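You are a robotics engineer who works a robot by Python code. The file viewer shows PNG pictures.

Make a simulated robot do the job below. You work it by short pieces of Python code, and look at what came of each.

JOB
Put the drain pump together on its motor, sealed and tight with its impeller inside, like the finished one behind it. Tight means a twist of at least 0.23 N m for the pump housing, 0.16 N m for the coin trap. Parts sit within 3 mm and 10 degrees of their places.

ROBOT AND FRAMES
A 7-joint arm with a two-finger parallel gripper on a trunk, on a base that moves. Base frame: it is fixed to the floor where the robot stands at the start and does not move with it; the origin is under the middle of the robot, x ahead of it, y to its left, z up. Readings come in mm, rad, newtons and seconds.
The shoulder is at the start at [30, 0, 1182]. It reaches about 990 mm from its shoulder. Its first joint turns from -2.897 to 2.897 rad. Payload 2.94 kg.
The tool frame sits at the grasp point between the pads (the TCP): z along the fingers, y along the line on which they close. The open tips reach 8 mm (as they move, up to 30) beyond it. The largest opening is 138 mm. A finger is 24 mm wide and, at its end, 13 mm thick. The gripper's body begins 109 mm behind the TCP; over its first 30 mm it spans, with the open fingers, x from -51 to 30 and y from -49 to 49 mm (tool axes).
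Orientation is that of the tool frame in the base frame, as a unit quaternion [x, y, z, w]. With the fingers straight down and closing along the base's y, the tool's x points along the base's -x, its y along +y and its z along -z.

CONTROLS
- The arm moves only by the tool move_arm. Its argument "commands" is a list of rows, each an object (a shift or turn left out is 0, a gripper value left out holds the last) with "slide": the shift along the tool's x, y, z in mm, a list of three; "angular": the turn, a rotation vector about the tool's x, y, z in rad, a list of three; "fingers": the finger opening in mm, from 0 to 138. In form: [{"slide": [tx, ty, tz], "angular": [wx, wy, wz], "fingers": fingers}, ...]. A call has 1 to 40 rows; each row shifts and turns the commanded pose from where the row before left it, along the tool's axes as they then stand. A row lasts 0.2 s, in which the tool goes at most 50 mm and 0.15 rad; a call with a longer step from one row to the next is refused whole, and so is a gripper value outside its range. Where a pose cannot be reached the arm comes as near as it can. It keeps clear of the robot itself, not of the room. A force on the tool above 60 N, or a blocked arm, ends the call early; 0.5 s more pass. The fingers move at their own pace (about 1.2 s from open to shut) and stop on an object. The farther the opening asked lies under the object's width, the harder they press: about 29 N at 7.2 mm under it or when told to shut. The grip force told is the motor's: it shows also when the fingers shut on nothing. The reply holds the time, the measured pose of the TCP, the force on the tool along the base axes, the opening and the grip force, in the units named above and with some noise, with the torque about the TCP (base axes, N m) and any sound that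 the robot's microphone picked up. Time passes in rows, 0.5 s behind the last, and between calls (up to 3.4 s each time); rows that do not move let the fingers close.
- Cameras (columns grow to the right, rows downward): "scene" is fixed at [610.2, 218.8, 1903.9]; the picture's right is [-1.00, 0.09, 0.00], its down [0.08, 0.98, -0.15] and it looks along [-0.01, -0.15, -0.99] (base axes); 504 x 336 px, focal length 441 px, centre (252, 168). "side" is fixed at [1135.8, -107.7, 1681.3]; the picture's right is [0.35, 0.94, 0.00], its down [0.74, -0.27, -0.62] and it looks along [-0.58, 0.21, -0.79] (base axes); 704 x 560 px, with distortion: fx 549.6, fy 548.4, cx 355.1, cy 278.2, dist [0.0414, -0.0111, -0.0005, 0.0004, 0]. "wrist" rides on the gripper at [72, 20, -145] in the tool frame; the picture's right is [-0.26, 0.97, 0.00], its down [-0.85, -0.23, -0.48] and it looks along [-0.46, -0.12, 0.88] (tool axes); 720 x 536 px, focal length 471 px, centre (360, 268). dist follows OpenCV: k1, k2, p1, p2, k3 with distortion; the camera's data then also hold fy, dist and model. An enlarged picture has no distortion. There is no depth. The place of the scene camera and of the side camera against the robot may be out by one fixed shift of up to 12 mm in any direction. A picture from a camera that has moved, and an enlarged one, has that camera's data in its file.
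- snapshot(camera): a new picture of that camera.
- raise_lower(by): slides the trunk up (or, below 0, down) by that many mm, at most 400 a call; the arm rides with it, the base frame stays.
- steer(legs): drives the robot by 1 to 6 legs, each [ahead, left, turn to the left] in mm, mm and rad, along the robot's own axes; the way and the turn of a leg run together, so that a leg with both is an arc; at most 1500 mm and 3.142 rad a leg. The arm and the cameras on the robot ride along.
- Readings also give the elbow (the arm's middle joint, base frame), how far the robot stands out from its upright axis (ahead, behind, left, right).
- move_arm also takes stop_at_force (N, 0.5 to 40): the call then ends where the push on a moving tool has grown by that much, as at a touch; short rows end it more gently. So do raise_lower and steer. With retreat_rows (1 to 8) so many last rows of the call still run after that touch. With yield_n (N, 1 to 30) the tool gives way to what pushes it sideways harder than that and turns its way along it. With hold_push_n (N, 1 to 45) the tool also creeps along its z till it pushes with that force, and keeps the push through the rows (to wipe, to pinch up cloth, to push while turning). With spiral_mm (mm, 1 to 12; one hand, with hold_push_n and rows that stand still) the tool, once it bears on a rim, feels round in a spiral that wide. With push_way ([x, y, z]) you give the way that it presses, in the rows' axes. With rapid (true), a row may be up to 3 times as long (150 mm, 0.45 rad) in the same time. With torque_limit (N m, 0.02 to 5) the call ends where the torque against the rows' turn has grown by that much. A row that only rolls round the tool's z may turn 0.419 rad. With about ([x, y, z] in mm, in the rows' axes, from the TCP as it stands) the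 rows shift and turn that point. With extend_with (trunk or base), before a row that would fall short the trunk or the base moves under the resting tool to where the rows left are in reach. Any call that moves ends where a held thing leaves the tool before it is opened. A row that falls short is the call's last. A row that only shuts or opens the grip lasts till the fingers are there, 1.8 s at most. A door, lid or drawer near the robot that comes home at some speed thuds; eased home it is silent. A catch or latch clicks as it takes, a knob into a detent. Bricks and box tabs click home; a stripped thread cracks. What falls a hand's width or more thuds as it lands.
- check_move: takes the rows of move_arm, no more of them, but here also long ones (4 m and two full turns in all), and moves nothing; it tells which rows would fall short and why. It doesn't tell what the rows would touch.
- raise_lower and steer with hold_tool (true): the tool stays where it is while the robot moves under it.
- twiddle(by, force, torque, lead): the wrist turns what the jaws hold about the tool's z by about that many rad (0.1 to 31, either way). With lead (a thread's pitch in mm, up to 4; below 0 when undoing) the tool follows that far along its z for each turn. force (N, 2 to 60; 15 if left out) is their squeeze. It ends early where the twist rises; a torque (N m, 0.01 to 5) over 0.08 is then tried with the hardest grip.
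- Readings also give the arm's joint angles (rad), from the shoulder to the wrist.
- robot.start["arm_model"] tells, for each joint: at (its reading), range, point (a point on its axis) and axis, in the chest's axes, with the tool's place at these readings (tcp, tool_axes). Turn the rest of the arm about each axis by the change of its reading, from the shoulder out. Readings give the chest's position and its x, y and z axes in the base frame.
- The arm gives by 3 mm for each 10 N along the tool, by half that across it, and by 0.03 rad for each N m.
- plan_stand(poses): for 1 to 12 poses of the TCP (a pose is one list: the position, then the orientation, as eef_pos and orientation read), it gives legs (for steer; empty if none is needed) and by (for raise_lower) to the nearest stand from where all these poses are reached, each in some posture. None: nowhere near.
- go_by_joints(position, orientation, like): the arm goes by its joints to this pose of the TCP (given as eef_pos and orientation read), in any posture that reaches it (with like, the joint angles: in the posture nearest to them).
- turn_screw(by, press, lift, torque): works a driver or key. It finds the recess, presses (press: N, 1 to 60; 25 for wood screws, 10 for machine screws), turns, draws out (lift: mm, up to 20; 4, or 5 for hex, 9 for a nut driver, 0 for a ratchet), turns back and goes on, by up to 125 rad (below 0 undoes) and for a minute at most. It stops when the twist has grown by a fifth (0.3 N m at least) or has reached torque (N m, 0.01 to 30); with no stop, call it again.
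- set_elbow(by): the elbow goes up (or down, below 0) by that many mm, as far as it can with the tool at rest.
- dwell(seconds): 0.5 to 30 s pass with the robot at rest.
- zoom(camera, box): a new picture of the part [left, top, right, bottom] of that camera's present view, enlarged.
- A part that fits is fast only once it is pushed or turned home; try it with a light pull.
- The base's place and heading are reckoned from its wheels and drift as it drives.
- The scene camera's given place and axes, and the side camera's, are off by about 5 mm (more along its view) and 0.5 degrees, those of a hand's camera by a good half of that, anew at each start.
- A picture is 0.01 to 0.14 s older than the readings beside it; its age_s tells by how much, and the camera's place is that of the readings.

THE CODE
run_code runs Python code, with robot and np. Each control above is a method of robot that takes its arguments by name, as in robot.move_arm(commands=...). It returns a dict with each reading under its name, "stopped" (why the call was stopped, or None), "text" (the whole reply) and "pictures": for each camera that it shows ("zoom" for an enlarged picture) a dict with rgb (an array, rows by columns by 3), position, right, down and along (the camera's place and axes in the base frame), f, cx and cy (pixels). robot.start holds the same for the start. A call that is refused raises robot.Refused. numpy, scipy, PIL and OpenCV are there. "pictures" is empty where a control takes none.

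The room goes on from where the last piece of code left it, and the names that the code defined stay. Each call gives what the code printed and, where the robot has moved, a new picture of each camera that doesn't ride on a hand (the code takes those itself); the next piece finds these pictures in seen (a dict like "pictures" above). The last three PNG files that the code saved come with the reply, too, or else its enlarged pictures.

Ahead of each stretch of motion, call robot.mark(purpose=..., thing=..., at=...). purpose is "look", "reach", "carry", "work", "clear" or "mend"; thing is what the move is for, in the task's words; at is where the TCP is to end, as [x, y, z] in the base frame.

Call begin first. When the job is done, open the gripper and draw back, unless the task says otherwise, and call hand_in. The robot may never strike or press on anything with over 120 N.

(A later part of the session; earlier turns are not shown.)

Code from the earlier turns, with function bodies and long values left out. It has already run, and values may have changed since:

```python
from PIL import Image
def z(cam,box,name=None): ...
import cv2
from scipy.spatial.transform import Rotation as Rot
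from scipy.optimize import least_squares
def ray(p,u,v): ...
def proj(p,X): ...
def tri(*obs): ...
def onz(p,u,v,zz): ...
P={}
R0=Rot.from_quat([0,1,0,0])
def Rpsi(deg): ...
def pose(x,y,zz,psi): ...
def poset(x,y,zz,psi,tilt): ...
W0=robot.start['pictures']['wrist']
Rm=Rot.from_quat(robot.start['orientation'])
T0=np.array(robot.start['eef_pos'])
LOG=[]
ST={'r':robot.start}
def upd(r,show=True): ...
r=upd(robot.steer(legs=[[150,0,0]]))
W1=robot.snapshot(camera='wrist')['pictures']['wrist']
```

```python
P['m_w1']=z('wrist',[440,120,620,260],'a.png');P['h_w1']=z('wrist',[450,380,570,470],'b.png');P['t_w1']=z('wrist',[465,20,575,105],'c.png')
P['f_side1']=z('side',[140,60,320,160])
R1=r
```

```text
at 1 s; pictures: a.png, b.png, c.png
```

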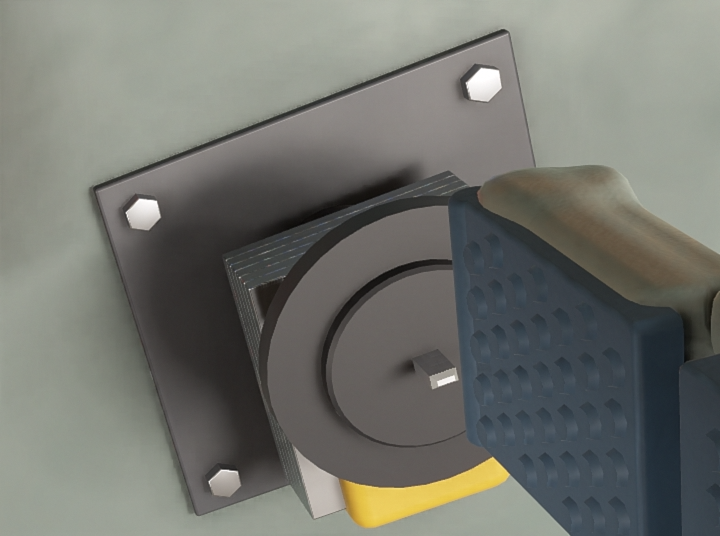

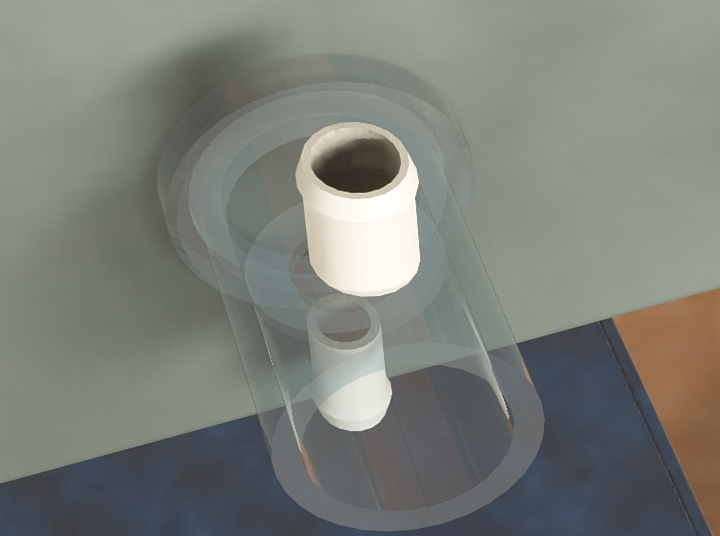

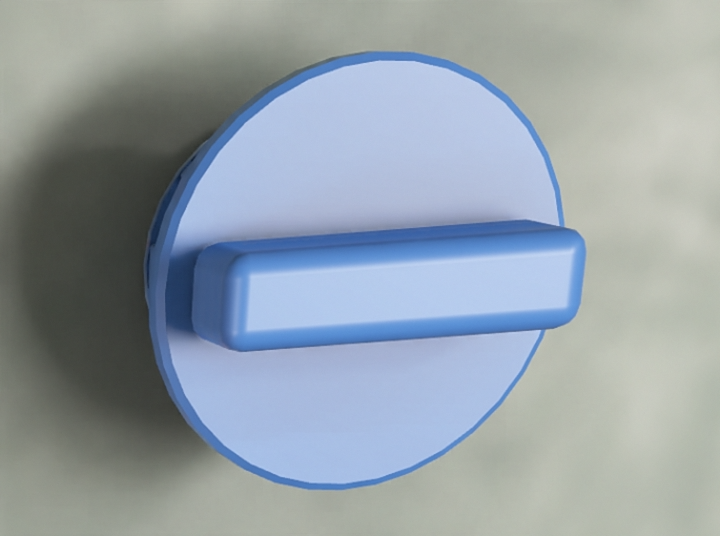

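```python
def cur():
    r=ST['r'];return np.array(r['eef_pos'],float),Rot.from_quat(r['orientation'])
def rows_from(poses,p0,Ra,fing=None):
    rows=[]
    for i,(p,Rb) in enumerate(poses):
        row={'slide':Ra.inv().apply(p-p0).tolist(),'angular':(Ra.inv()*Rb).as_rotvec().tolist()}
        if fing is not None: row['fingers']=float(fing)
        rows.append(row);p0,Ra=p,Rb
    return rows
def path(pts,Rb=None,fing=None,vmax=42,wmax=0.13,p0=None,Ra=None,rwin=(0,1),rad=35,nmin=2):
    # smooth path through pts (corners rounded), eased at both ends
    pc,Rc=cur()
    p0=pc if p0 is None else np.array(p0,float);Ra=Rc if Ra is None else Ra
    Rb=Ra if Rb is None else Rb
    W=[p0]+[np.array(p,float) for p in pts];D=[W[0]]
    for i in range(1,len(W)-1):
        a,b,c=W[i-1],W[i],W[i+1];la,lc=np.linalg.norm(a-b),np.linalg.norm(c-b)
        s=b+(a-b)/la*min(rad,la*.5);e=b+(c-b)/lc*min(rad,lc*.5)
        D+=[(1-t)**2*s+2*t*(1-t)*b+t*t*e for t in np.linspace(0,1,12)]
    D.append(W[-1]);D=np.array(D);S=np.r_[0,np.cumsum(np.linalg.norm(np.diff(D,axis=0),axis=1)+1e-9)]
    rv=(Ra.inv()*Rb).as_rotvec()
    for n in range(nmin,41):
        v=np.minimum(1,np.minimum(np.arange(n)+.7,np.arange(n)[::-1]+.7)/2.2);u=np.cumsum(v)/v.sum()
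        w=np.clip((u-rwin[0])/(rwin[1]-rwin[0]),0,1)
        if np.diff(np.r_[0,u]).max()*S[-1]<=vmax and np.diff(np.r_[0,w]).max()*np.linalg.norm(rv)<=wmax: break
    poses=[(np.array([np.interp(a*S[-1],S,D[:,k]) for k in range(3)]),Ra*Rot.from_rotvec(rv*b)) for a,b in zip(u,w)]
    return rows_from(poses,p0,Ra,fing)
def go(pts,Rb=None,fing=None,kw={},show=True,**k):
    rows=path(pts,Rb,fing,**k)
    return upd(robot.move_arm(commands=rows,**kw),show)
def wr(name='a.png'):
    p=robot.snapshot(camera='wrist')['pictures']['wrist']
    if name: Image.fromarray(p['rgb']).save(name)
    return p
for n,(a,b,c,d) in {'bolt1':((139,275),(337,42),(146,200),(143,214)),'bolt2':((266,485),(135,83),(217,420),(225,482)),'shaft':((324,150),(269,142),(432,415),(446,380))}.items():
    print(n,tri((P['m_side'],*a),(P['m_w1'],*d)),tri((P['m_wr'],*c),(P['m_w1'],*d)))
rows=path([[492,249,1060],[492,249,985]],Rpsi(7),72,rad=80)
print(len(rows),robot.check_move(commands=rows)['text'])
robot.mark(purpose='reach',thing='seal ring',at=[492,249,985])
r=upd(robot.move_arm(commands=rows));print(r['pictures'].keys())
W2=wr();R2=r
```

```text
bolt1 (array([604.  ,  57.36, 885.94]), [1.5655383337148212, 1.5655383337148294]) (array([606.27,  60.07, 880.11]), [0.215675053823468, 0.2156750538234794])
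bolt2 (array([688.73,  68.02, 885.12]), [1.6170628873551636, 1.6170628873551898]) (array([692.51,  70.91, 878.56]), [0.0818337815622712, 0.08183378156231118])
shaft (array([633.16, 106.43, 964.56]), [1.6439387269721697, 1.6439387269722137]) (array([637.47, 110.48, 956.45]), [0.21427388851368395, 0.21427388851363657])
12 every row is in reach
time: 4.1
eef_pos: [488.1, 249.7, 985.4]
orientation: [-0.061, 0.998, 0.002, 0.001]
force: [0.0, 0.6, 0.1]
ft_torque: [0.0, 0.03, -0.01]
gripper_width: 72.0
grasp_force: 0.2
joint angles: [-0.48, 0.342, 0.234, 2.138, -0.126, 0.67, 0.677]
elbow: [313.7, 78.5, 1509.2]
joints allow a turn about the tool's z of: [3.491, -4.538]
trunk travel left (down, up): [-402.0, 52.0]
robot x, y, heading: [152.2, -1.4, -0.001]
stands out: [389.0, 283.0, 310.0, 283.0]
chest position: [153.9, -0.0, 1182.0]
chest axes: [[1.0, -0.0012, 0.0], [0.0012, 1.0, 0.0], [0.0, 0.0, 1.0]]
dict_keys([])
at 4 s; pictures: scene, side, a.png
```

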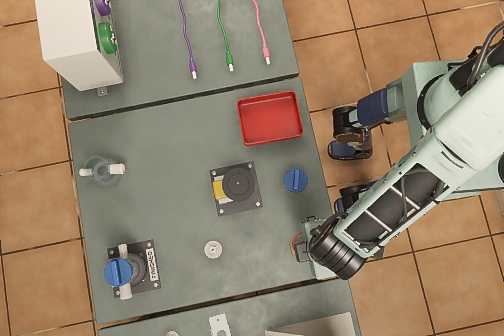

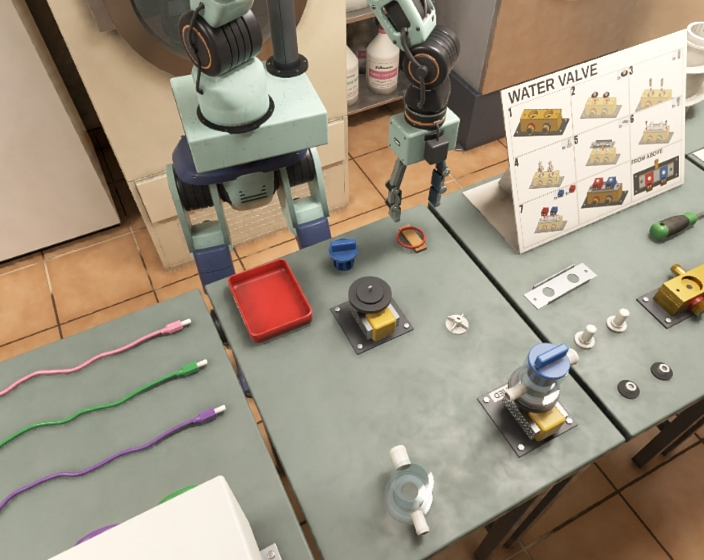

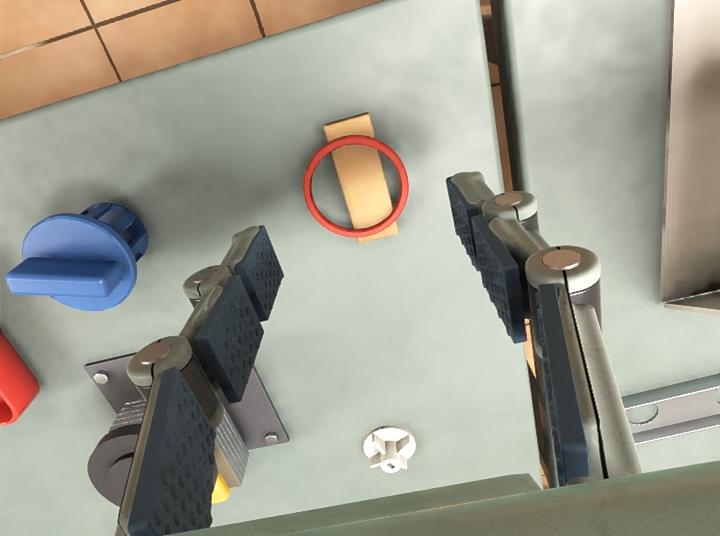

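```python
P['o_w2']=z('wrist',[220,95,510,310],'a.png');P['o_s2']=z('side',[365,175,465,260],'b.png');P['i_w2']=z('wrist',[340,410,440,490],'c.png')
P['m_w2']=z('wrist',[60,330,310,520]);P['t_w2']=z('wrist',[0,190,180,320])
T,Rm=cur()
for zz in (20,26):
  for s in (-1,1):
    X=T+Rm.apply([[12,36*s,zz],[-12,36*s,zz]])
    print(zz,s,proj(P['o_w2'],X).ravel(), proj(P['o_s2'],X).ravel())
```

```text
20 -1 [ 93.49 322.97 146.99 455.01] [216.45 219.75 260.12 274.67]
20 1 [559.63 203.21 587.36 349.16] [437.08 136.35 482.74 189.1 ]
26 -1 [100.83 307.9  152.47 437.21] [215.33 235.18 258.79 290.05]
26 1 [553.27 190.97 580.6  333.5 ] [434.98 151.86 480.41 204.57]
at 4 s; pictures: a.png, b.png, c.png
```

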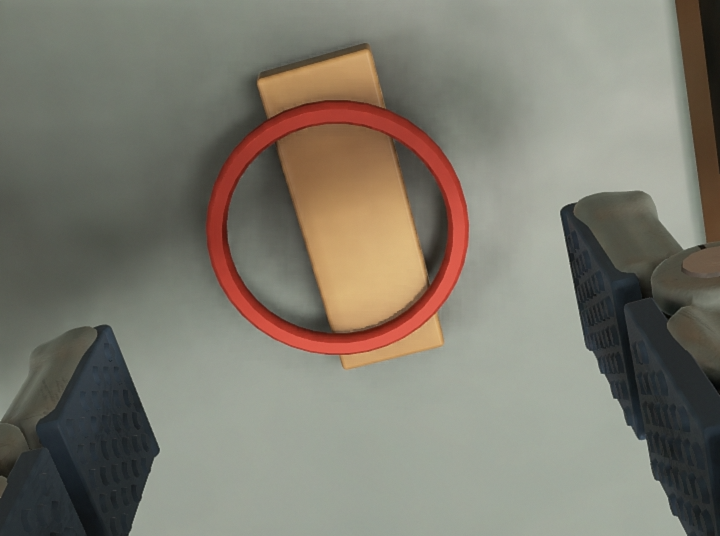

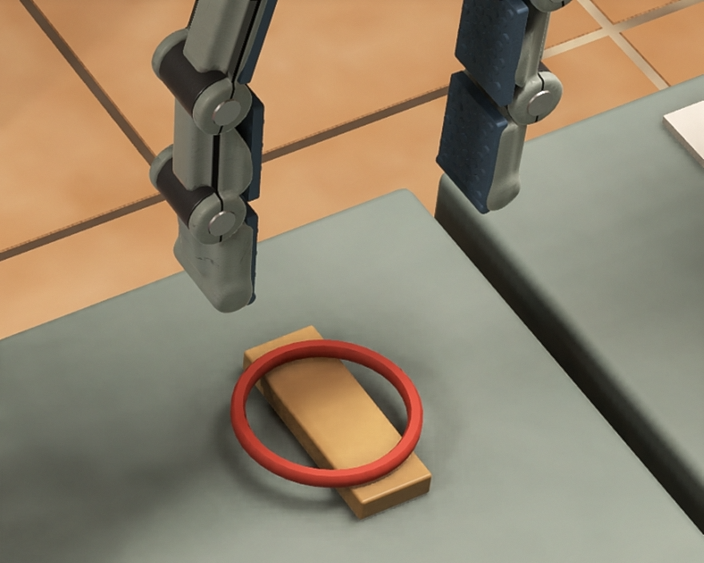

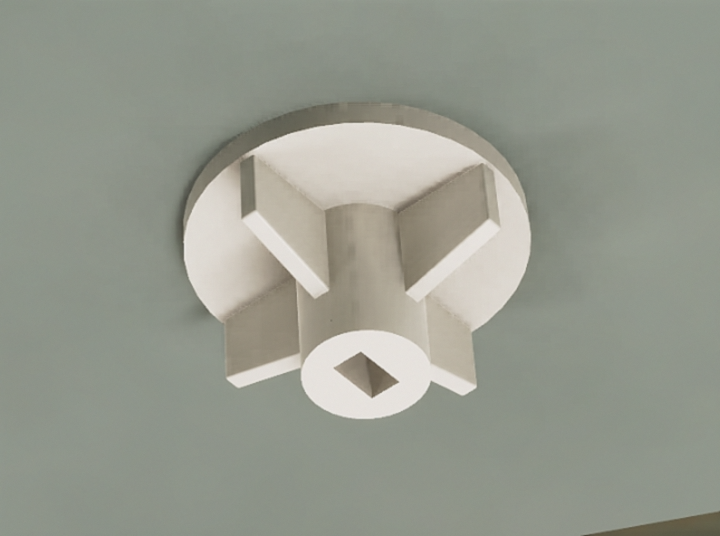

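```python
Image.fromarray(P['m_w2']['rgb']).save('a.png')
P['fa_s2']=z('side',[380,195,410,225],'b.png');P['fb_s2']=z('side',[418,180,448,210],'c.png')
# nominal wrist mount
al=np.array([-0.4587,-0.124,0.8798]);al/=np.linalg.norm(al)
for p,r_ in ((W0,robot.start),(W1,R1),(W2,R2)):
    Rm=Rot.from_quat(r_['orientation'])
    print(np.round(Rm.inv().apply(p['position']-np.array(r_['eef_pos'])),2),[np.round(Rm.inv().apply(p[k]),4).tolist() for k in ('right','down','along')])
def ringpts(p):
    im=p['rgb'].astype(float);m=((im[...,0]>1.75*im[...,1])&(im[...,0]>1.6*im[...,2])&(im[...,1]<1.45*im[...,2]+4)&(im[...,0]>50)).astype(np.uint8)
    m=cv2.morphologyEx(m,cv2.MORPH_CLOSE,np.ones((3,3),np.uint8))
    cs,_=cv2.findContours(m,cv2.RETR_LIST,cv2.CHAIN_APPROX_NONE);cs=sorted(cs,key=cv2.contourArea)[::-1]
    return [c[:,0,:]+.5 for c in cs[:2]]
for k in ('o_w2','o_side','o_scene','o_s2'):
    for c in ringpts(P[k]): print(k,cv2.fitEllipse(c.astype(np.float32)))
```

```text
[  71.4   20.1 -144.3] [[-0.2623, 0.965, -0.0007], [-0.8489, -0.2311, -0.4752], [-0.4587, -0.124, 0.8798]]
[  72.82   20.77 -144.05] [[-0.2605, 0.9655, -0.001], [-0.8504, -0.2298, -0.4731], [-0.4571, -0.1224, 0.8809]]
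[  69.82   20.05 -144.78] [[-0.2615, 0.9652, 0.0012], [-0.8491, -0.2295, -0.4757], [-0.4589, -0.1253, 0.8797]]
o_w2 ((337.5391540527344, 227.84466552734375), (252.5367889404297, 261.5444641113281), 90.36470794677734)
o_w2 ((337.582275390625, 228.91366577148438), (211.5701904296875, 221.89915466308594), 95.20191192626953)
o_side ((335.1086730957031, 281.96893310546875), (276.5672302246094, 363.9658203125), 95.86912536621094)
o_side ((334.4165344238281, 280.0302734375), (215.47018432617188, 306.2127990722656), 96.98690032958984)
o_scene ((259.99163818359375, 180.57904052734375), (230.4595184326172, 236.25709533691406), 151.51193237304688)
o_scene ((259.9794006347656, 180.18319702148438), (197.35812377929688, 201.09857177734375), 147.95143127441406)
o_s2 ((326.65478515625, 413.75634765625), (145.89822387695312, 192.27003479003906), 95.34749603271484)
o_s2 ((326.3226318359375, 412.5517578125), (114.48477172851562, 163.25856018066406), 97.36518096923828)
at 4 s; pictures: a.png, b.png, c.png
```

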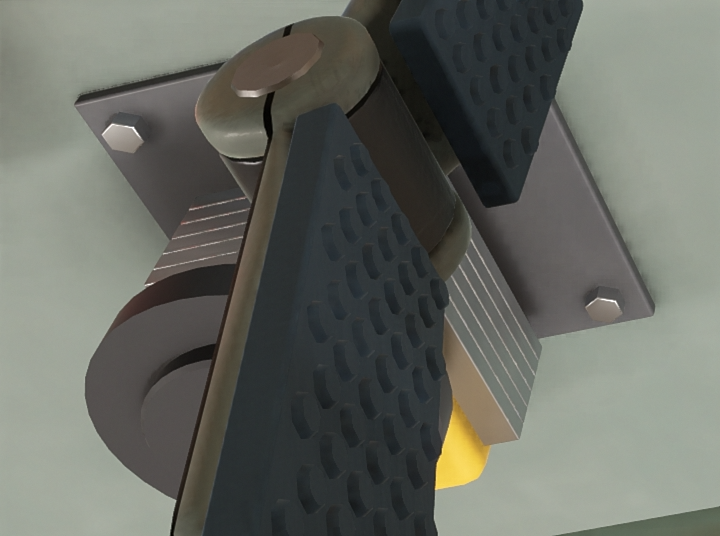

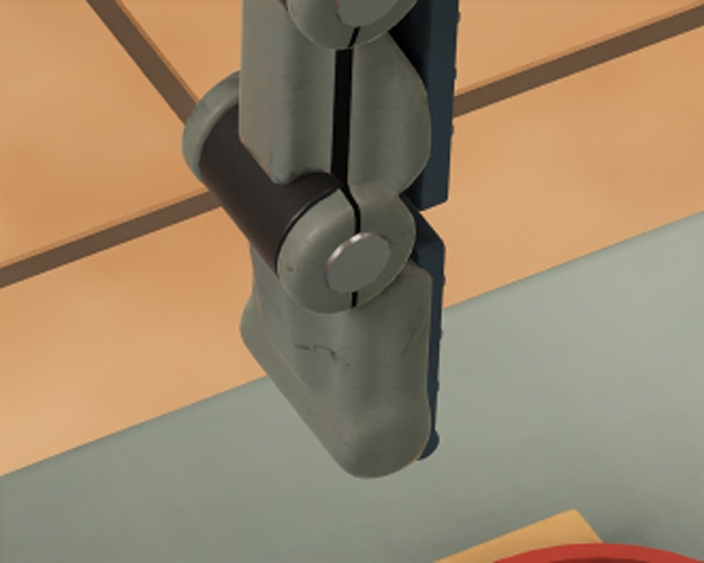

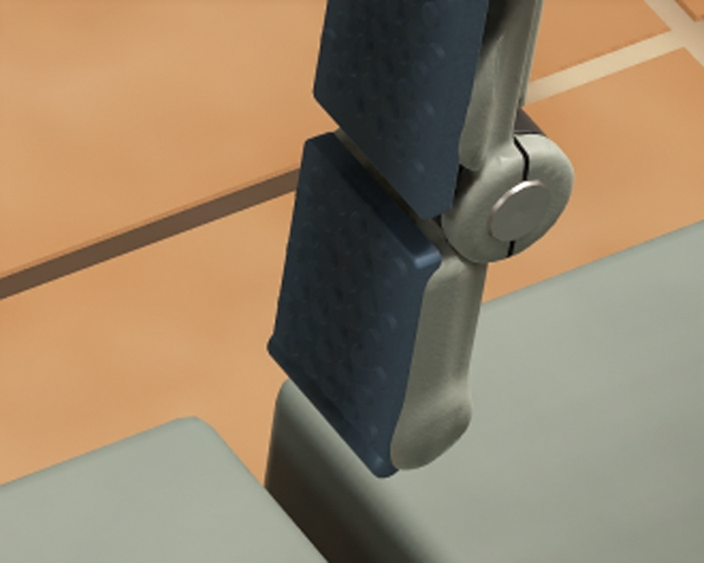

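```python
az=np.radians(15.15);rt=np.array([-np.sin(az),np.cos(az),0]);al=np.array([-0.4582,-0.1240,0.8801]);al-=rt*(al@rt);al/=np.linalg.norm(al)
MR=np.stack([rt,np.cross(al,rt),al],1);MP=np.array([72.2,19.6,-144.7])
def camR(p): return Rot.from_matrix(np.stack([p['right'],p['down'],p['along']],1)).as_matrix()
def toolpose(p):
    Rt=camR(p)@MR.T;return p['position']-Rt@MP,Rt
def kind(p):
    if np.allclose(p['position'],[610.2,218.8,1903.9],atol=20): return 'scene'
    if np.allclose(p['position'],[1135.8,-107.7,1681.3],atol=20): return 'side'
    return 'wrist'
print(P['o_s2']['position'],P['o_side']['position'])
VW={0:W0,1:W1,2:W2}
def vid(p):
    for k,v in VW.items():
        if np.allclose(v['position'],p['position'],atol=1e-3) and np.allclose(v['right'],p['right'],atol=1e-6): return k
OB=[] # (point, picture key, u, v)
def ob(n,**k):
    for a,b in k.items(): OB.append((n,a,*b))
ob('bolt1',m_side=(139,275),m_scene=(337,42),m_wr=(146,200),m_w1=(143,214),m_w2=(122,138))
ob('bolt2',m_side=(266,485),m_scene=(135,83),m_wr=(217,420),m_w1=(225,482))
ob('bolt3',m_side=(527,369),m_scene=(177,298),m_w2=(603,309))
ob('bolt4',m_scene=(381,255),m_wr=(466,94),m_w1=(484,84))
ob('shaft',m_side=(324,150),m_scene=(269,142),m_wr=(432,415),m_w1=(446,380))
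ob('itop',i_side=(365,232),i_scene=(246.5,177.5),i_w2=(366.5,374.5))
ob('is1',i_side=(351,211),i_scene=(267,174),i_w2=(361,351))
ob('is2',i_side=(393,234),i_scene=(238,197),i_w2=(400,381))
ob('is3',i_side=(379,254),i_scene=(226,181),i_w2=(372,398))
ob('is4',i_side=(337,230),i_scene=(255,158),i_w2=(333,367))
ob('oring',o_side=(334.8,281),o_scene=(260,180.4),o_w2=(337.6,228.4+6.0))
ob('bk1',o_side=(402,450),o_scene=(118,177),o_w2=(343,369))
ob('bk2',o_side=(532,397),o_scene=(139,273),o_w2=(445,345))
ob('bk3',o_side=(307,116),o_scene=(412,216),o_w2=(371,48),o_wr=(452,72))
ob('bk4',o_side=(179,165),o_scene=(390,120),o_w2=(257,79),o_wr=(284,135))
ob('fb1',f_side=(163,301),f_scene=(340,46));ob('fb2',f_side=(313,508),f_scene=(155,85));ob('fb3',f_side=(520,392),f_scene=(186,285))
ob('tbar',t_side=(360,146),t_scene=(248,150),t_w1=(411,290))
OB=[o for o in OB if o[0]!='oring']
FO=[] # (view, picture key, opening, sx, sy, u, v)
FO+=[(0,'fl',138,1,-1,424,55),(0,'fl',138,-1,-1,536,272),(0,'fr',138,1,1,188,68),(0,'fr',138,-1,1,210,333),(0,'f_side0',138,1,1,562,329),(0,'f_side0',138,-1,1,579,365)]
FO+=[(2,'o_w2',72,1,-1,107,324),(2,'o_w2',72,-1,-1,160,452),(2,'o_w2',72,1,1,560,207),(2,'o_w2',72,-1,1,586,347),(2,'fb_s2',72,1,1,267,349),(2,'fb_s2',72,-1,1,379,479),(2,'fa_s2',72,-1,-1,439,455)]
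def corr(p,C,noise=True):
    q=dict(p);k=kind(p);Rc=camR(p);pos=np.array(p['position'],float)
    if k=='wrist':
        T,Rt=toolpose(p);v=vid(p)
        if noise and v in C['v']: T,Rt=vpose(v,C)
        pos=T+Rt@(MP+C['wrist'][:3]);Rc=Rt@Rot.from_rotvec(C['wrist'][3:]).as_matrix()@MR
    else:
        pos=pos+C[k][:3];Rc=Rot.from_rotvec(C[k][3:]).as_matrix()@Rc
    q['position']=pos;q['right'],q['down'],q['along']=Rc.T
    return q
def vpose(v,C):
    T,Rt=toolpose(VW[v]);d=C['v'][v]
    return T+d[:3],Rot.from_rotvec(d[3:]).as_matrix()@Rt
def BA(verbose=True):
    names=sorted({o[0] for o in OB});ws=sorted({f[2] for f in FO});vs=sorted(VW)
    X0=[tri(*[(P[o[1]],o[2],o[3]) for o in OB if o[0]==n])[0] for n in names]
    def un(x):
        C={'scene':x[0:6],'side':x[6:12],'wrist':x[12:18],'hw':x[18],'dw':x[19]};i=20
        C['v']={v:x[i+6*j:i+6*j+6] for j,v in enumerate(vs)};i+=6*len(vs)
        C['ext']=dict(zip(ws,x[i:i+len(ws)]));i+=len(ws)
        C['X']=dict(zip(names,x[i:].reshape(-1,3)));return C
    def res(x):
        C=un(x);cp={k:corr(P[k],C) for k in {o[1] for o in OB}|{f[1] for f in FO}};r=[]
        for n,k,u,v in OB:
            q=cp[k];d=(C['X'][n]-q['position'])@q['along'];s=np.hypot(.8,.1*q['f']/d)
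            r+=list((proj(q,C['X'][n])[0]-(u,v))/s)
        for vw,k,w,sx,sy,u,v in FO:
            T,Rt=vpose(vw,C);X=T+Rt@np.array([sx*C['hw'],sy*(w/2+C['dw']),C['ext'][w]]);q=cp[k];d=(X-q['position'])@q['along'];s=np.hypot(1,.3*q['f']/d)
            r+=list((proj(q,X)[0]-(u,v))/s)
        for k,a,b in (('scene',8,.008),('side',8,.008),('wrist',2.5,.005)): r+=list(C[k][:3]/a)+list(C[k][3:]/b)
        for v in vs:
            a=np.array([3,3,.5,.001,.001,.004]) if v==0 else np.array([1.5,1,.7,.002,.002,.002]) if v==1 else np.array([.4,.4,.4,.001,.001,.001])
            r+=list(C['v'][v]/a)
        r+=[(C['hw']-12)/.5,C['dw']/1,(C['ext'][138]-8)/.6]
        return np.array(r)
    x0=np.r_[np.zeros(18),12,0,np.zeros(6*len(vs)),[8 if w>130 else 27 for w in ws],np.ravel(X0)]
    s=least_squares(res,x0,x_scale='jac');C=un(s.x);sd=un(np.sqrt(np.diag(np.linalg.inv(s.jac.T@s.jac))))
    if verbose:
        print('chi2',2*s.cost,'dof',len(s.fun)-len(s.x))
        for k in ('scene','side','wrist'): print(k,C[k][:3],np.degrees(C[k][3:]),'sd',sd[k][:3])
        print('hw,dw',C['hw'],C['dw'],{w:round(e,1) for w,e in C['ext'].items()})
        for v in vs: print('view',v,C['v'][v][:3],np.degrees(C['v'][v][3:]))
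        for n in names: print(n,C['X'][n],sd['X'][n])
        for i,o in enumerate(OB+FO):
            if np.abs(s.fun[2*i:2*i+2]).max()>2.5: print('big',o,s.fun[2*i:2*i+2])
    return C
C=BA()
print(toolpose(W2)[0],R2['eef_pos'])
def fit_torus(keys,X0):
    def res(x):
        r=[]
        for k in keys:
            q=corr(P[k],C)
            for c in ringpts(P[k]):
                c=c[::8];a=np.linspace(0,2*np.pi,720);ring=x[:3]+x[3]*np.stack([np.cos(a),np.sin(a),0*a],1)-q['position']
                D=np.array([ray(q,*uv)[1] for uv in c]);t=D@ring.T;dd=np.sqrt(np.maximum((ring**2).sum(1)[None]-t**2,0)).min(1)
                r+=list(dd-x[4])
        return np.array(r)
    s=least_squares(res,np.r_[X0,26,2],loss='soft_l1',f_scale=.2);return s.x,np.std(s.fun)
print(fit_torus(['o_w2','o_side','o_scene'],(C['X']['bk1']+C['X']['bk3'])/2+[1,-4,2]))
```

```text
[1135.7 -107.7 1681.3] [1135.8 -107.7 1681.3]
chi2 38.625650439792 dof 85
scene [-2.38  3.68 -7.49] [-0.04 -0.32  0.02] sd [3.25 3.47 2.3 ]
side [-8.02  0.13 -1.48] [ 0.12 -0.27 -0.18] sd [2.74 2.08 2.71]
wrist [1.69 0.21 0.24] [ 0.02 -0.25  0.11] sd [0.53 0.42 0.72]
hw,dw 12.119689313472563 0.5215205131453424 {72: np.float64(27.6), 138: np.float64(7.9)}
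view 0 [ 1.22 -0.39  0.48] [-0.03 -0.02 -0.  ]
view 1 [ 0.05 -0.5  -0.8 ] [ 0.01 -0.01  0.02]
view 2 [ 0.    0.08 -0.02] [ 0.02  0.02 -0.  ]
bk1 [530.   244.02 887.27] [0.52 0.47 0.96]
bk2 [527.23 267.34 887.29] [0.52 0.49 0.96]
bk3 [460.28 259.49 886.33] [0.49 0.47 0.99]
bk4 [463.11 236.02 886.59] [0.49 0.46 0.98]
bolt1 [603.99  58.12 887.7 ] [0.72 0.61 1.05]
bolt2 [688.23  68.32 887.59] [0.85 0.67 1.18]
bolt3 [677.74 157.57 887.54] [0.77 0.61 1.09]
bolt4 [593.14 147.37 887.25] [0.69 0.54 1.16]
fb1 [846.41 217.84 888.87] [1.11 0.88 1.5 ]
fb2 [931.4  228.37 888.92] [1.29 1.02 1.65]
fb3 [920.59 317.88 889.18] [1.26 1.07 1.63]
is1 [699.31 241.9  900.4 ] [0.76 0.61 1.08]
is2 [704.77 245.55 900.38] [0.77 0.62 1.09]
is3 [706.94 242.31 900.4 ] [0.78 0.63 1.09]
is4 [701.38 238.7  900.38] [0.76 0.62 1.08]
itop [703.09 242.11 900.43] [0.77 0.62 1.08]
shaft [632.74 106.86 965.48] [0.66 0.55 0.99]
tbar [505.57 105.59 942.36] [0.55 0.51 0.94]
[490.54 250.23 985.57] [488.1, 249.7, 985.4]
(array([496.59, 247.56, 890.13,  25.82,   2.17]), np.float64(0.2518439458280017))
at 4 s; pictures: none, as the robot has not moved
```

```python
def ext(w): return -40+np.sqrt(70**2-(w/2-18)**2)
T2,Rt2=vpose(2,C)
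tgt=np.array([496.6,247.6,890.1-4+ext(56)])
robot.mark(purpose='reach',thing='seal ring',at=tgt.tolist())
r=go([tgt+[0,0,30],tgt],Rpsi(7),66,p0=T2,Ra=Rot.from_matrix(Rt2),vmax=22)
def look(name='a.png'):
    p=wr(name);k=max(VW)+1;VW[k]=p;T,Rt=toolpose(p)
    print('view',k,'cam-tool',T,'eef',ST['r']['eef_pos'],'rot',(Rot.from_matrix(Rt)*R0.inv()).as_euler('zyx',degrees=True),(cur()[1]*R0.inv()).as_euler('zyx',degrees=True))
    return p
W3=look(None)
P['o_w3']=z('wrist',[220,115,510,330],'a.png');P['o_s3']=z('side',[375,205,450,265],'b.png')
```

```text
time: 5.6
eef_pos: [494.6, 247.5, 914.5]
orientation: [-0.062, 0.998, 0.0, -0.002]
force: [0.3, -0.8, 0.1]
ft_torque: [-0.02, -0.01, 0.01]
gripper_width: 65.6
grasp_force: 0.0
joint angles: [-0.513, 0.511, 0.183, 2.15, -0.187, 0.494, 0.712]
elbow: [357.6, 107.5, 1477.2]
joints allow a turn about the tool's z of: [3.491, -4.538]
trunk travel left (down, up): [-402.0, 52.0]
robot x, y, heading: [152.2, -1.4, -0.001]
stands out: [395.0, 283.0, 303.0, 283.0]
chest position: [153.9, 0.1, 1182.0]
chest axes: [[1.0, -0.0012, -0.0001], [0.0012, 1.0, -0.0001], [0.0001, 0.0001, 1.0]]
view 3 cam-tool [496.05 247.89 914.46] eef [494.6, 247.5, 914.5] rot [ 7.08 -0.03 -0.06] [ 7.11  0.23 -0.01]
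at 6 s; pictures: scene, side, a.png, b.png
```

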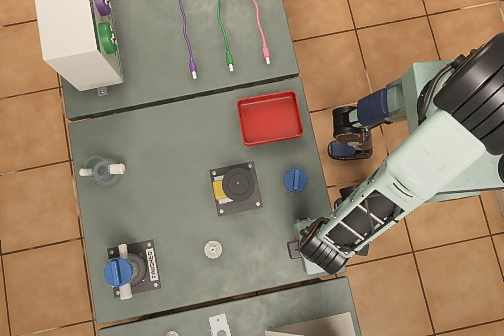

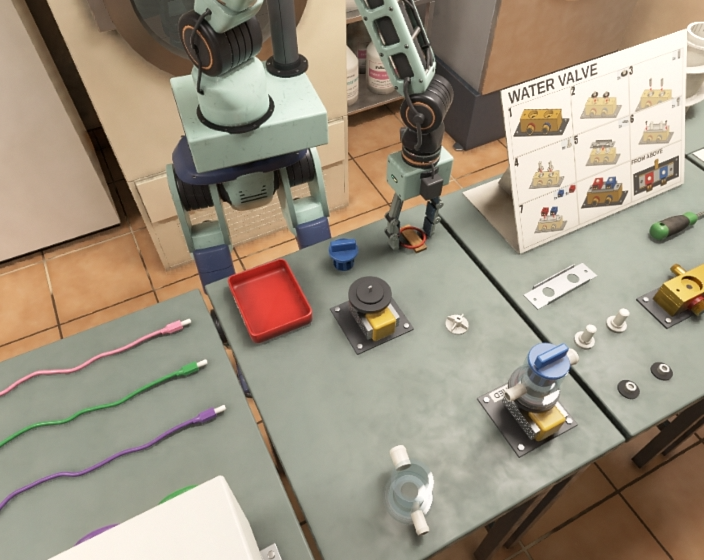

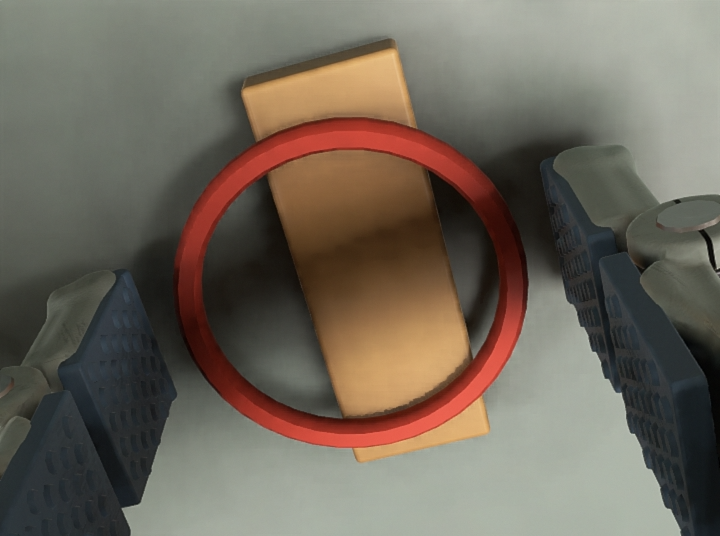

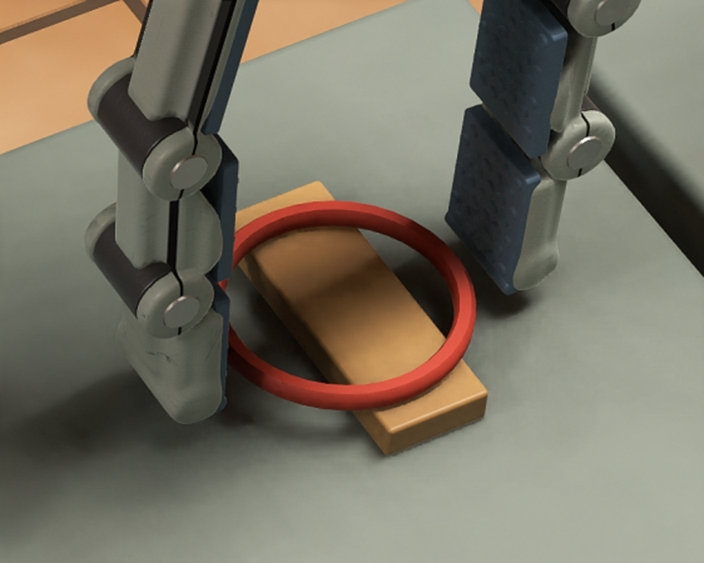

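```python
ob('bk1',o_w3=(357,464));ob('bk2',o_w3=(491,433));ob('bk3',o_w3=(399,49));ob('bk4',o_w3=(241,91))
FO+=[(3,'o_w3',66,1,-1,128,269),(3,'o_w3',66,-1,-1,177,396),(3,'o_w3',66,1,1,540,162),(3,'o_s3',66,1,1,445,221),(3,'o_s3',66,-1,1,505,295),(3,'o_s3',66,-1,-1,228,406)]
robot.mark(purpose='reach',thing='seal ring',at=tgt.tolist())
r=upd(robot.move_arm(commands=[{'fingers':52.5}]))
W4=look(None)
P['o_w4']=z('wrist',[220,115,510,330],'a.png');P['o_s4']=z('side',[375,205,450,265],'b.png')
```

```text
time: 6.4
eef_pos: [494.7, 247.6, 914.8]
orientation: [-0.062, 0.998, 0.0, -0.001]
force: [0.4, 0.6, 0.3]
mean force: [0.02, 0.08, 0.34]
ft_torque: [0.03, 0.01, -0.03]
gripper_width: 56.1
grasp_force: 10.9
joint angles: [-0.513, 0.511, 0.182, 2.15, -0.187, 0.494, 0.712]
elbow: [357.6, 107.5, 1477.2]
joints allow a turn about the tool's z of: [3.491, -4.538]
trunk travel left (down, up): [-402.0, 52.0]
robot x, y, heading: [152.2, -1.4, -0.001]
stands out: [395.0, 283.0, 301.0, 283.0]
chest position: [153.8, 0.1, 1182.0]
chest axes: [[1.0, -0.0012, 0.0], [0.0012, 1.0, 0.0], [0.0, 0.0, 1.0]]
view 4 cam-tool [496.17 247.94 914.61] eef [494.7, 247.6, 914.8] rot [ 7.09 -0.08 -0.05] [ 7.11  0.11 -0.01]
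at 6 s; pictures: scene, side, a.png, b.png
```

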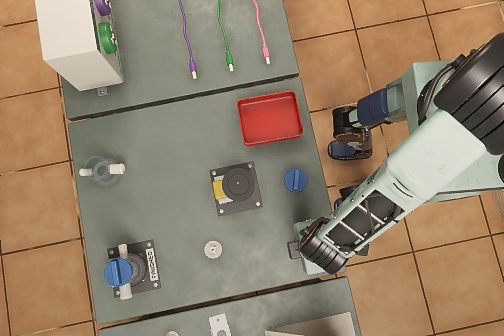

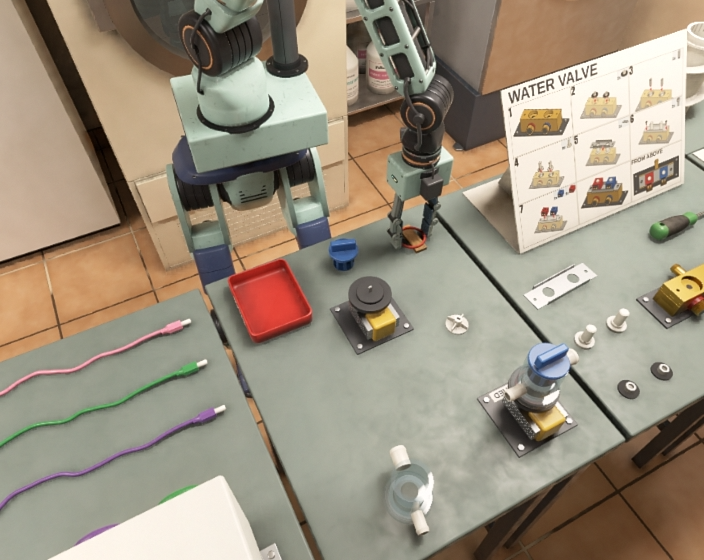

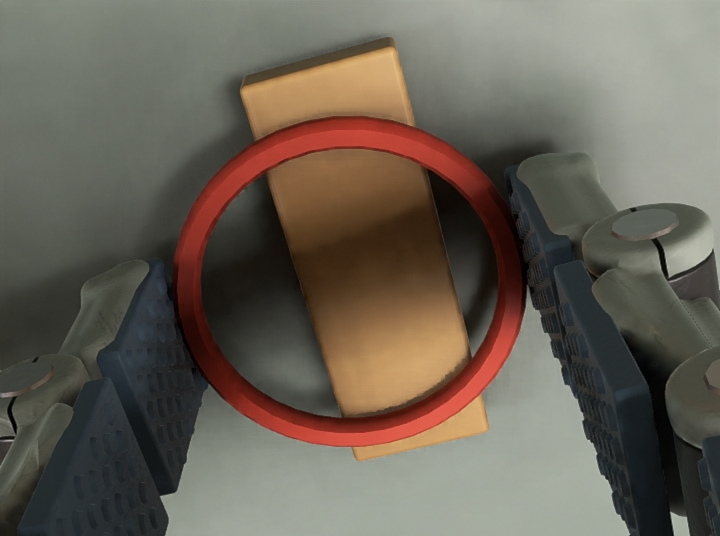

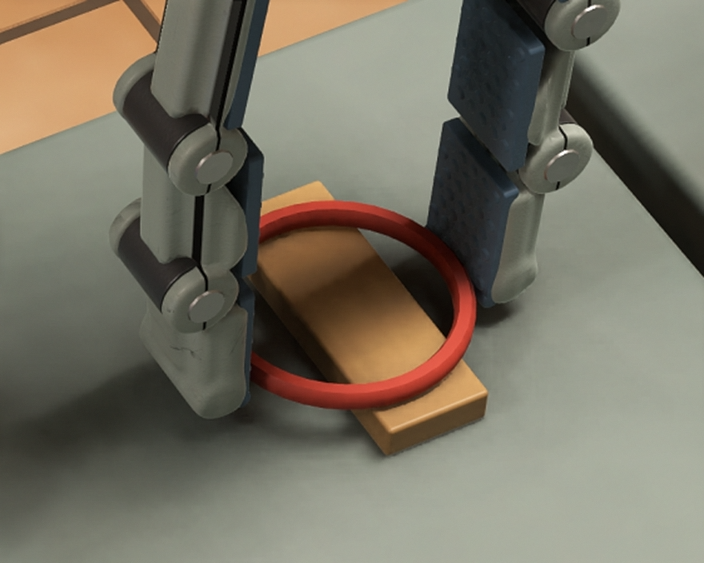

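```python
def here():
    p=robot.snapshot(camera='wrist')['pictures']['wrist'];T,Rt=toolpose(p);return dict(p0=T,Ra=Rot.from_matrix(Rt))
robot.mark(purpose='carry',thing='seal ring',at=[632.5,107,978])
r=go([[496.2,248,1015],[632.5,107,1015],[632.5,107,1000]],Rpsi(7),None,rad=60,vmax=36,**here())
W5=look(None)
P['o_w5']=z('wrist',[200,95,520,335],'a.png');P['o_s5']=z('side',[325,245,425,325],'b.png');Image.fromarray(W5['rgb']).save('c.png')
```

```text
time: 8.9
eef_pos: [631.9, 105.0, 998.9]
orientation: [-0.062, 0.998, 0.0, -0.001]
force: [-0.7, 0.3, 0.1]
ft_torque: [0.02, -0.01, -0.01]
gripper_width: 56.1
grasp_force: 10.2
joint angles: [-0.119, 0.45, 0.14, 1.899, -0.086, 0.799, 0.178]
elbow: [365.7, 28.6, 1491.1]
joints allow a turn about the tool's z of: [3.84, -4.014]
trunk travel left (down, up): [-402.0, 52.0]
robot x, y, heading: [152.2, -1.4, -0.001]
stands out: [531.0, 283.0, 283.0, 283.0]
chest position: [153.7, 0.1, 1182.0]
chest axes: [[1.0, -0.0012, 0.0001], [0.0012, 1.0, 0.0], [-0.0001, 0.0, 1.0]]
view 5 cam-tool [632.36 105.83 999.46] eef [631.9, 105.0, 998.9] rot [ 7.05 -0.04 -0.03] [ 7.11  0.11 -0.01]
at 9 s; pictures: scene, side, a.png, b.png, c.png
```

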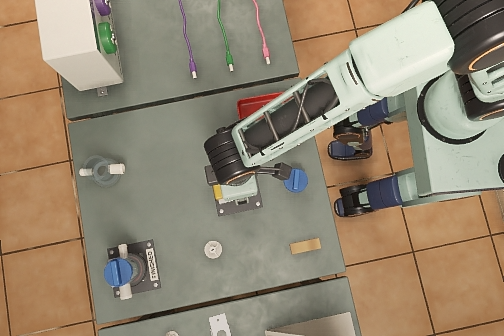

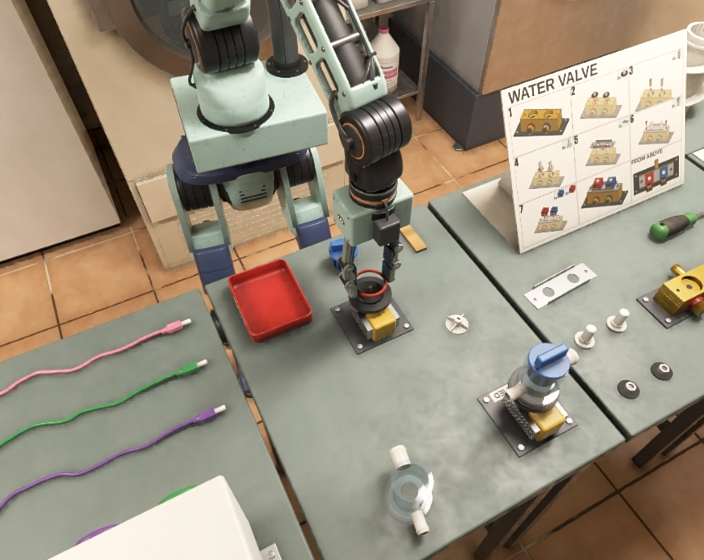

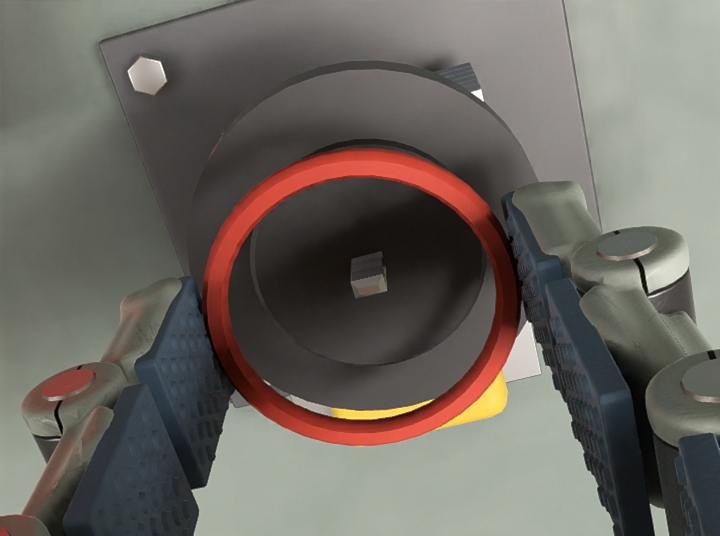

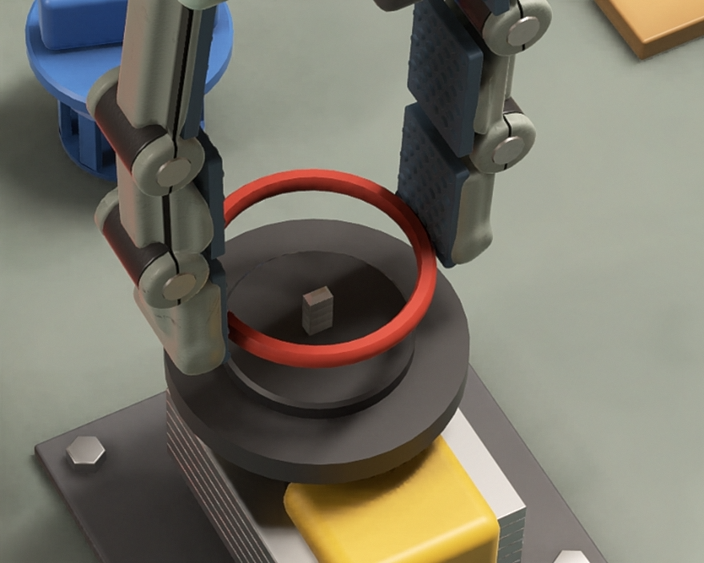

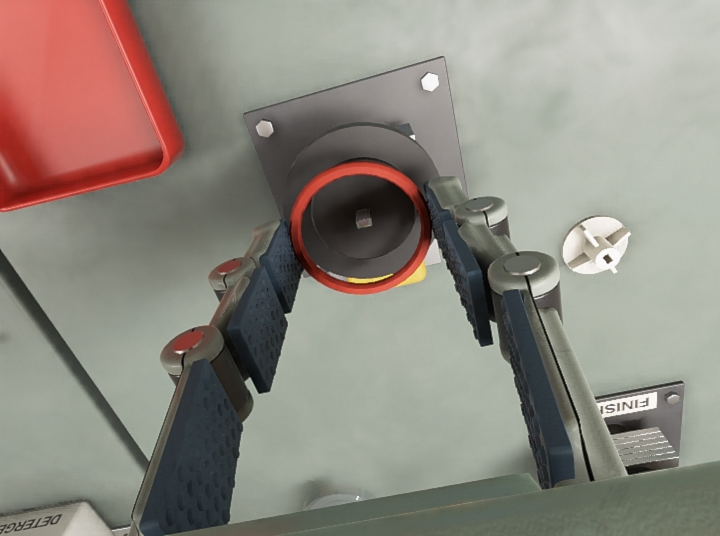

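```python
def zs(key,cam,box,name,g=1.0):
    P[key]=z(cam,box);im=P[key]['rgb'].astype(float)
    if g!=1: im=np.clip(im*g,0,255)
    if name: Image.fromarray(im.astype(np.uint8)).save(name)
zs('sh_w5','wrist',[340,199,388,235],'a.png',2);zs('sh_s5','side',[359,281,379,297],'b.png',2);zs('i_w5','wrist',[548,208,648,283],'c.png')
zs('m_w5','wrist',[230,40,480,160],None)
```

```text
at 9 s; pictures: a.png, b.png, c.png
```

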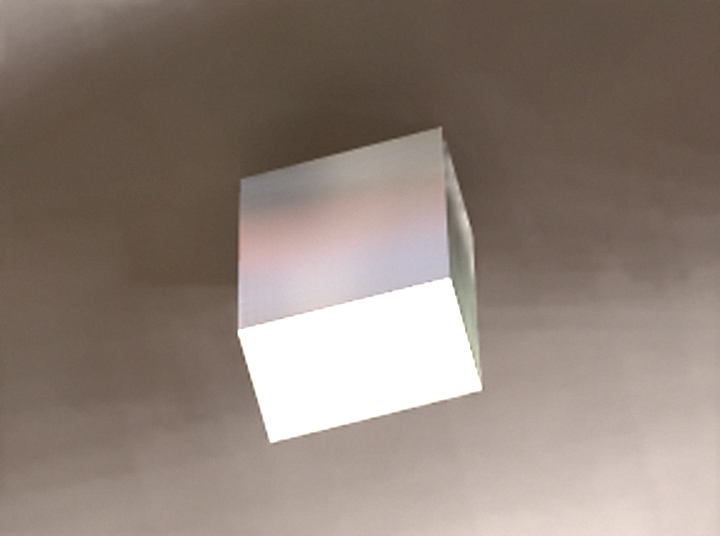

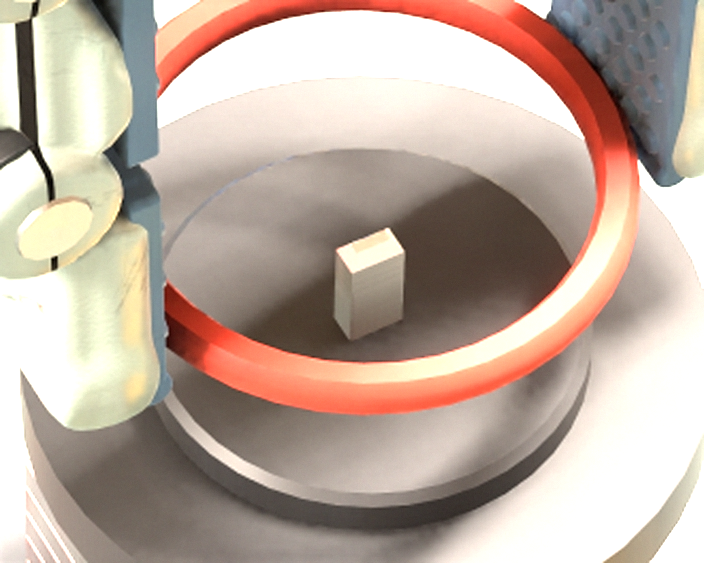

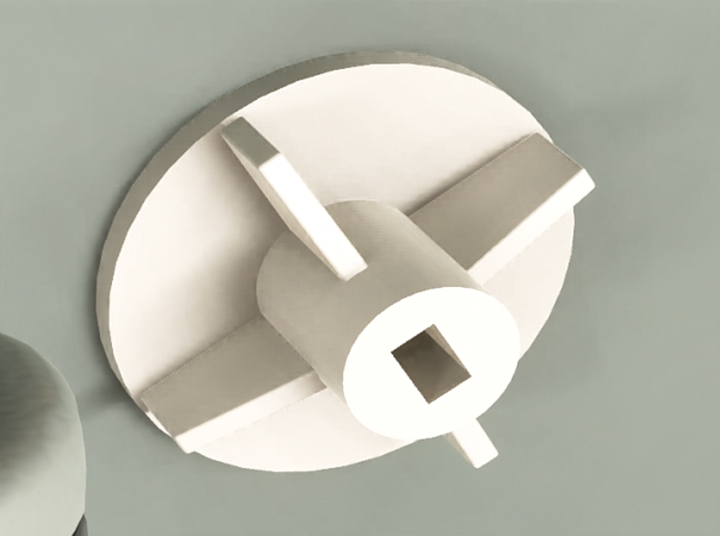

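```python
ob('sA',sh_w5=(238,330),sh_s5=(336,250));ob('sB',sh_w5=(450,277),sh_s5=(388,230));ob('sC',sh_w5=(482,389),sh_s5=(405,253));ob('sD',sh_w5=(271,442),sh_s5=(353,273));ob('sA0',sh_w5=(241,179),sh_s5=(335,316))
ob('is1',i_w5=(433,324));ob('is2',i_w5=(472,376));ob('is3',i_w5=(429,404));ob('is4',i_w5=(390,352));ob('itop',i_w5=(431,364));ob('bolt1',o_w5=(146,76))
C=BA()
X=C['X'];SH=(X['sA']+X['sB']+X['sC']+X['sD'])/4
def ang(v): return np.degrees(np.arctan2(v[1],v[0]))
nr=np.linalg.norm
print('shaft',SH,ang(X['sB']-X['sA']+X['sC']-X['sD']),nr(X['sB']-X['sA']),nr(X['sD']-X['sA']))
print('slot',ang(X['is2']-X['is1']+X['is3']-X['is4']),nr(X['is2']-X['is1']),nr(X['is4']-X['is1']))
print('plate',ang(X['bolt2']-X['bolt1']),ang(X['bolt3']-X['bolt2']))
print('ring',fit_torus(['o_w5','o_s5'],[632.7,105.6,975]),fit_torus(['o_w4','o_side','o_scene'],[496,247,890]),vpose(5,C)[0],vpose(4,C)[0])
def overlay(key,circles,name,g=1):
    q=corr(P[key],C);im=np.clip(P[key]['rgb'].astype(float)*g,0,255).astype(np.uint8).copy()
    for (c,rr) in circles:
        a=np.linspace(0,2*np.pi,73);uv=proj(q,np.array(c)+rr*np.stack([np.cos(a),np.sin(a),0*a],1))
        for u,v in uv: cv2.circle(im,(int(round((u-.5)*16)),int(round((v-.5)*16))),14,(0,255,0),-1,cv2.LINE_AA,4)
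    Image.fromarray(im).save(name)
def fitcirc(obs,x0,fix={}):
    def res(x):
        r=[]
        for k,pts in obs.items():
            q=corr(P[k],C)
            r+=[nr(onz(q,u,v,x[2])[:2]-x[:2])-x[3] for u,v in pts]
        return np.r_[r,[(x[i]-v)*30 for i,v in fix.items()]]
    s=least_squares(res,x0);return s.x,round(float(np.std(s.fun)),2)
print('flange',fitcirc({'m_side':[(324,91),(202,185),(446,188),(324,285)],'m_wr':[(398,483),(550,350),(420,258),(267,385)],'o_w5':[(365,69),(365,411),(222,138)],'m_scene':[(270,56),(178,148),(364,148)]},[633,107,948,36]))
overlay('m_side',[([*SH[:2],948],36),([*SH[:2],948],23.3),([*SH[:2],953],22.3)],'a.png')
overlay('o_w5',[([*SH[:2],948],36),([*SH[:2],953],22.3)],'b.png')
```

```text
chi2 57.98099326797229 dof 121
scene [-0.35  4.2  -6.43] [-0.05 -0.21  0.05] sd [3.05 3.4  1.78]
side [-4.24  0.43 -2.86] [ 0.13 -0.09 -0.12] sd [2.17 1.62 2.07]
wrist [ 1.61 -0.27  0.09] [-0.08 -0.19  0.06] sd [0.43 0.35 0.68]
hw,dw 12.103593446742767 0.5230707650000329 {66: np.float64(28.0), 72: np.float64(27.8), 138: np.float64(7.9)}
view 0 [ 1.18 -0.67  0.37] [-0.06 -0.02 -0.06]
view 1 [ 0.31 -0.89 -0.87] [-0.03 -0.   -0.01]
view 2 [-0.06  0.34 -0.31] [ 0.02  0.05 -0.01]
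view 3 [ 0.08 -0.21  0.16] [-0.   -0.01  0.01]
view 4 [-0. -0. -0.] [-0. -0.  0.]
view 5 [-0.05  0.02  0.22] [ 0.06 -0.02  0.01]
bk1 [529.92 244.25 886.63] [0.3  0.3  0.77]
bk2 [527.07 267.73 886.54] [0.31 0.31 0.77]
bk3 [460.09 259.82 885.87] [0.31 0.32 0.81]
bk4 [462.9  236.21 886.18] [0.31 0.3  0.8 ]
bolt1 [604.12  58.13 886.65] [0.43 0.36 0.83]
bolt2 [688.58  68.42 886.42] [0.53 0.42 0.93]
bolt3 [677.99 157.82 886.42] [0.47 0.38 0.86]
bolt4 [593.21 147.55 886.43] [0.45 0.36 0.98]
fb1 [846.97 218.26 887.55] [0.72 0.63 1.25]
fb2 [932.09 228.85 887.49] [0.85 0.74 1.37]
fb3 [921.17 318.47 887.77] [0.83 0.8  1.37]
is1 [699.62 242.26 899.35] [0.45 0.39 0.85]
is2 [705.05 245.94 899.33] [0.46 0.4  0.85]
is3 [707.22 242.71 899.33] [0.46 0.4  0.86]
is4 [701.71 239.05 899.34] [0.45 0.39 0.85]
itop [703.39 242.49 899.36] [0.45 0.39 0.85]
sA [631.83 103.85 963.5 ] [0.36 0.33 0.79]
sA0 [631.84 103.92 952.2 ] [0.36 0.32 0.8 ]
sB [631.16 109.86 963.31] [0.36 0.32 0.79]
sC [634.59 110.33 963.43] [0.36 0.32 0.79]
sD [635.26 104.31 963.65] [0.37 0.33 0.79]
shaft [633.12 106.98 964.48] [0.41 0.34 0.82]
tbar [505.57 105.64 941.61] [0.36 0.33 0.8 ]
shaft [633.21 107.09 963.47] 96.31368227600463 6.05699864466636 3.4693827198694542
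slot 33.84011021498437 6.563480477943605 3.835256477712371
plate 6.947856247505076 96.75586869531445
ring (array([632.37, 105.92, 974.31,  25.92,   2.24]), np.float64(3.5274259805050505)) (array([496.26, 247.98, 889.27,  25.92,   2.16]), np.float64(0.3371896085862553)) [632.31 105.85 999.67] [496.17 247.94 914.61]
flange (array([633.17, 107.08, 947.32,  36.02]), 0.28)
at 9 s; pictures: a.png, b.png
```

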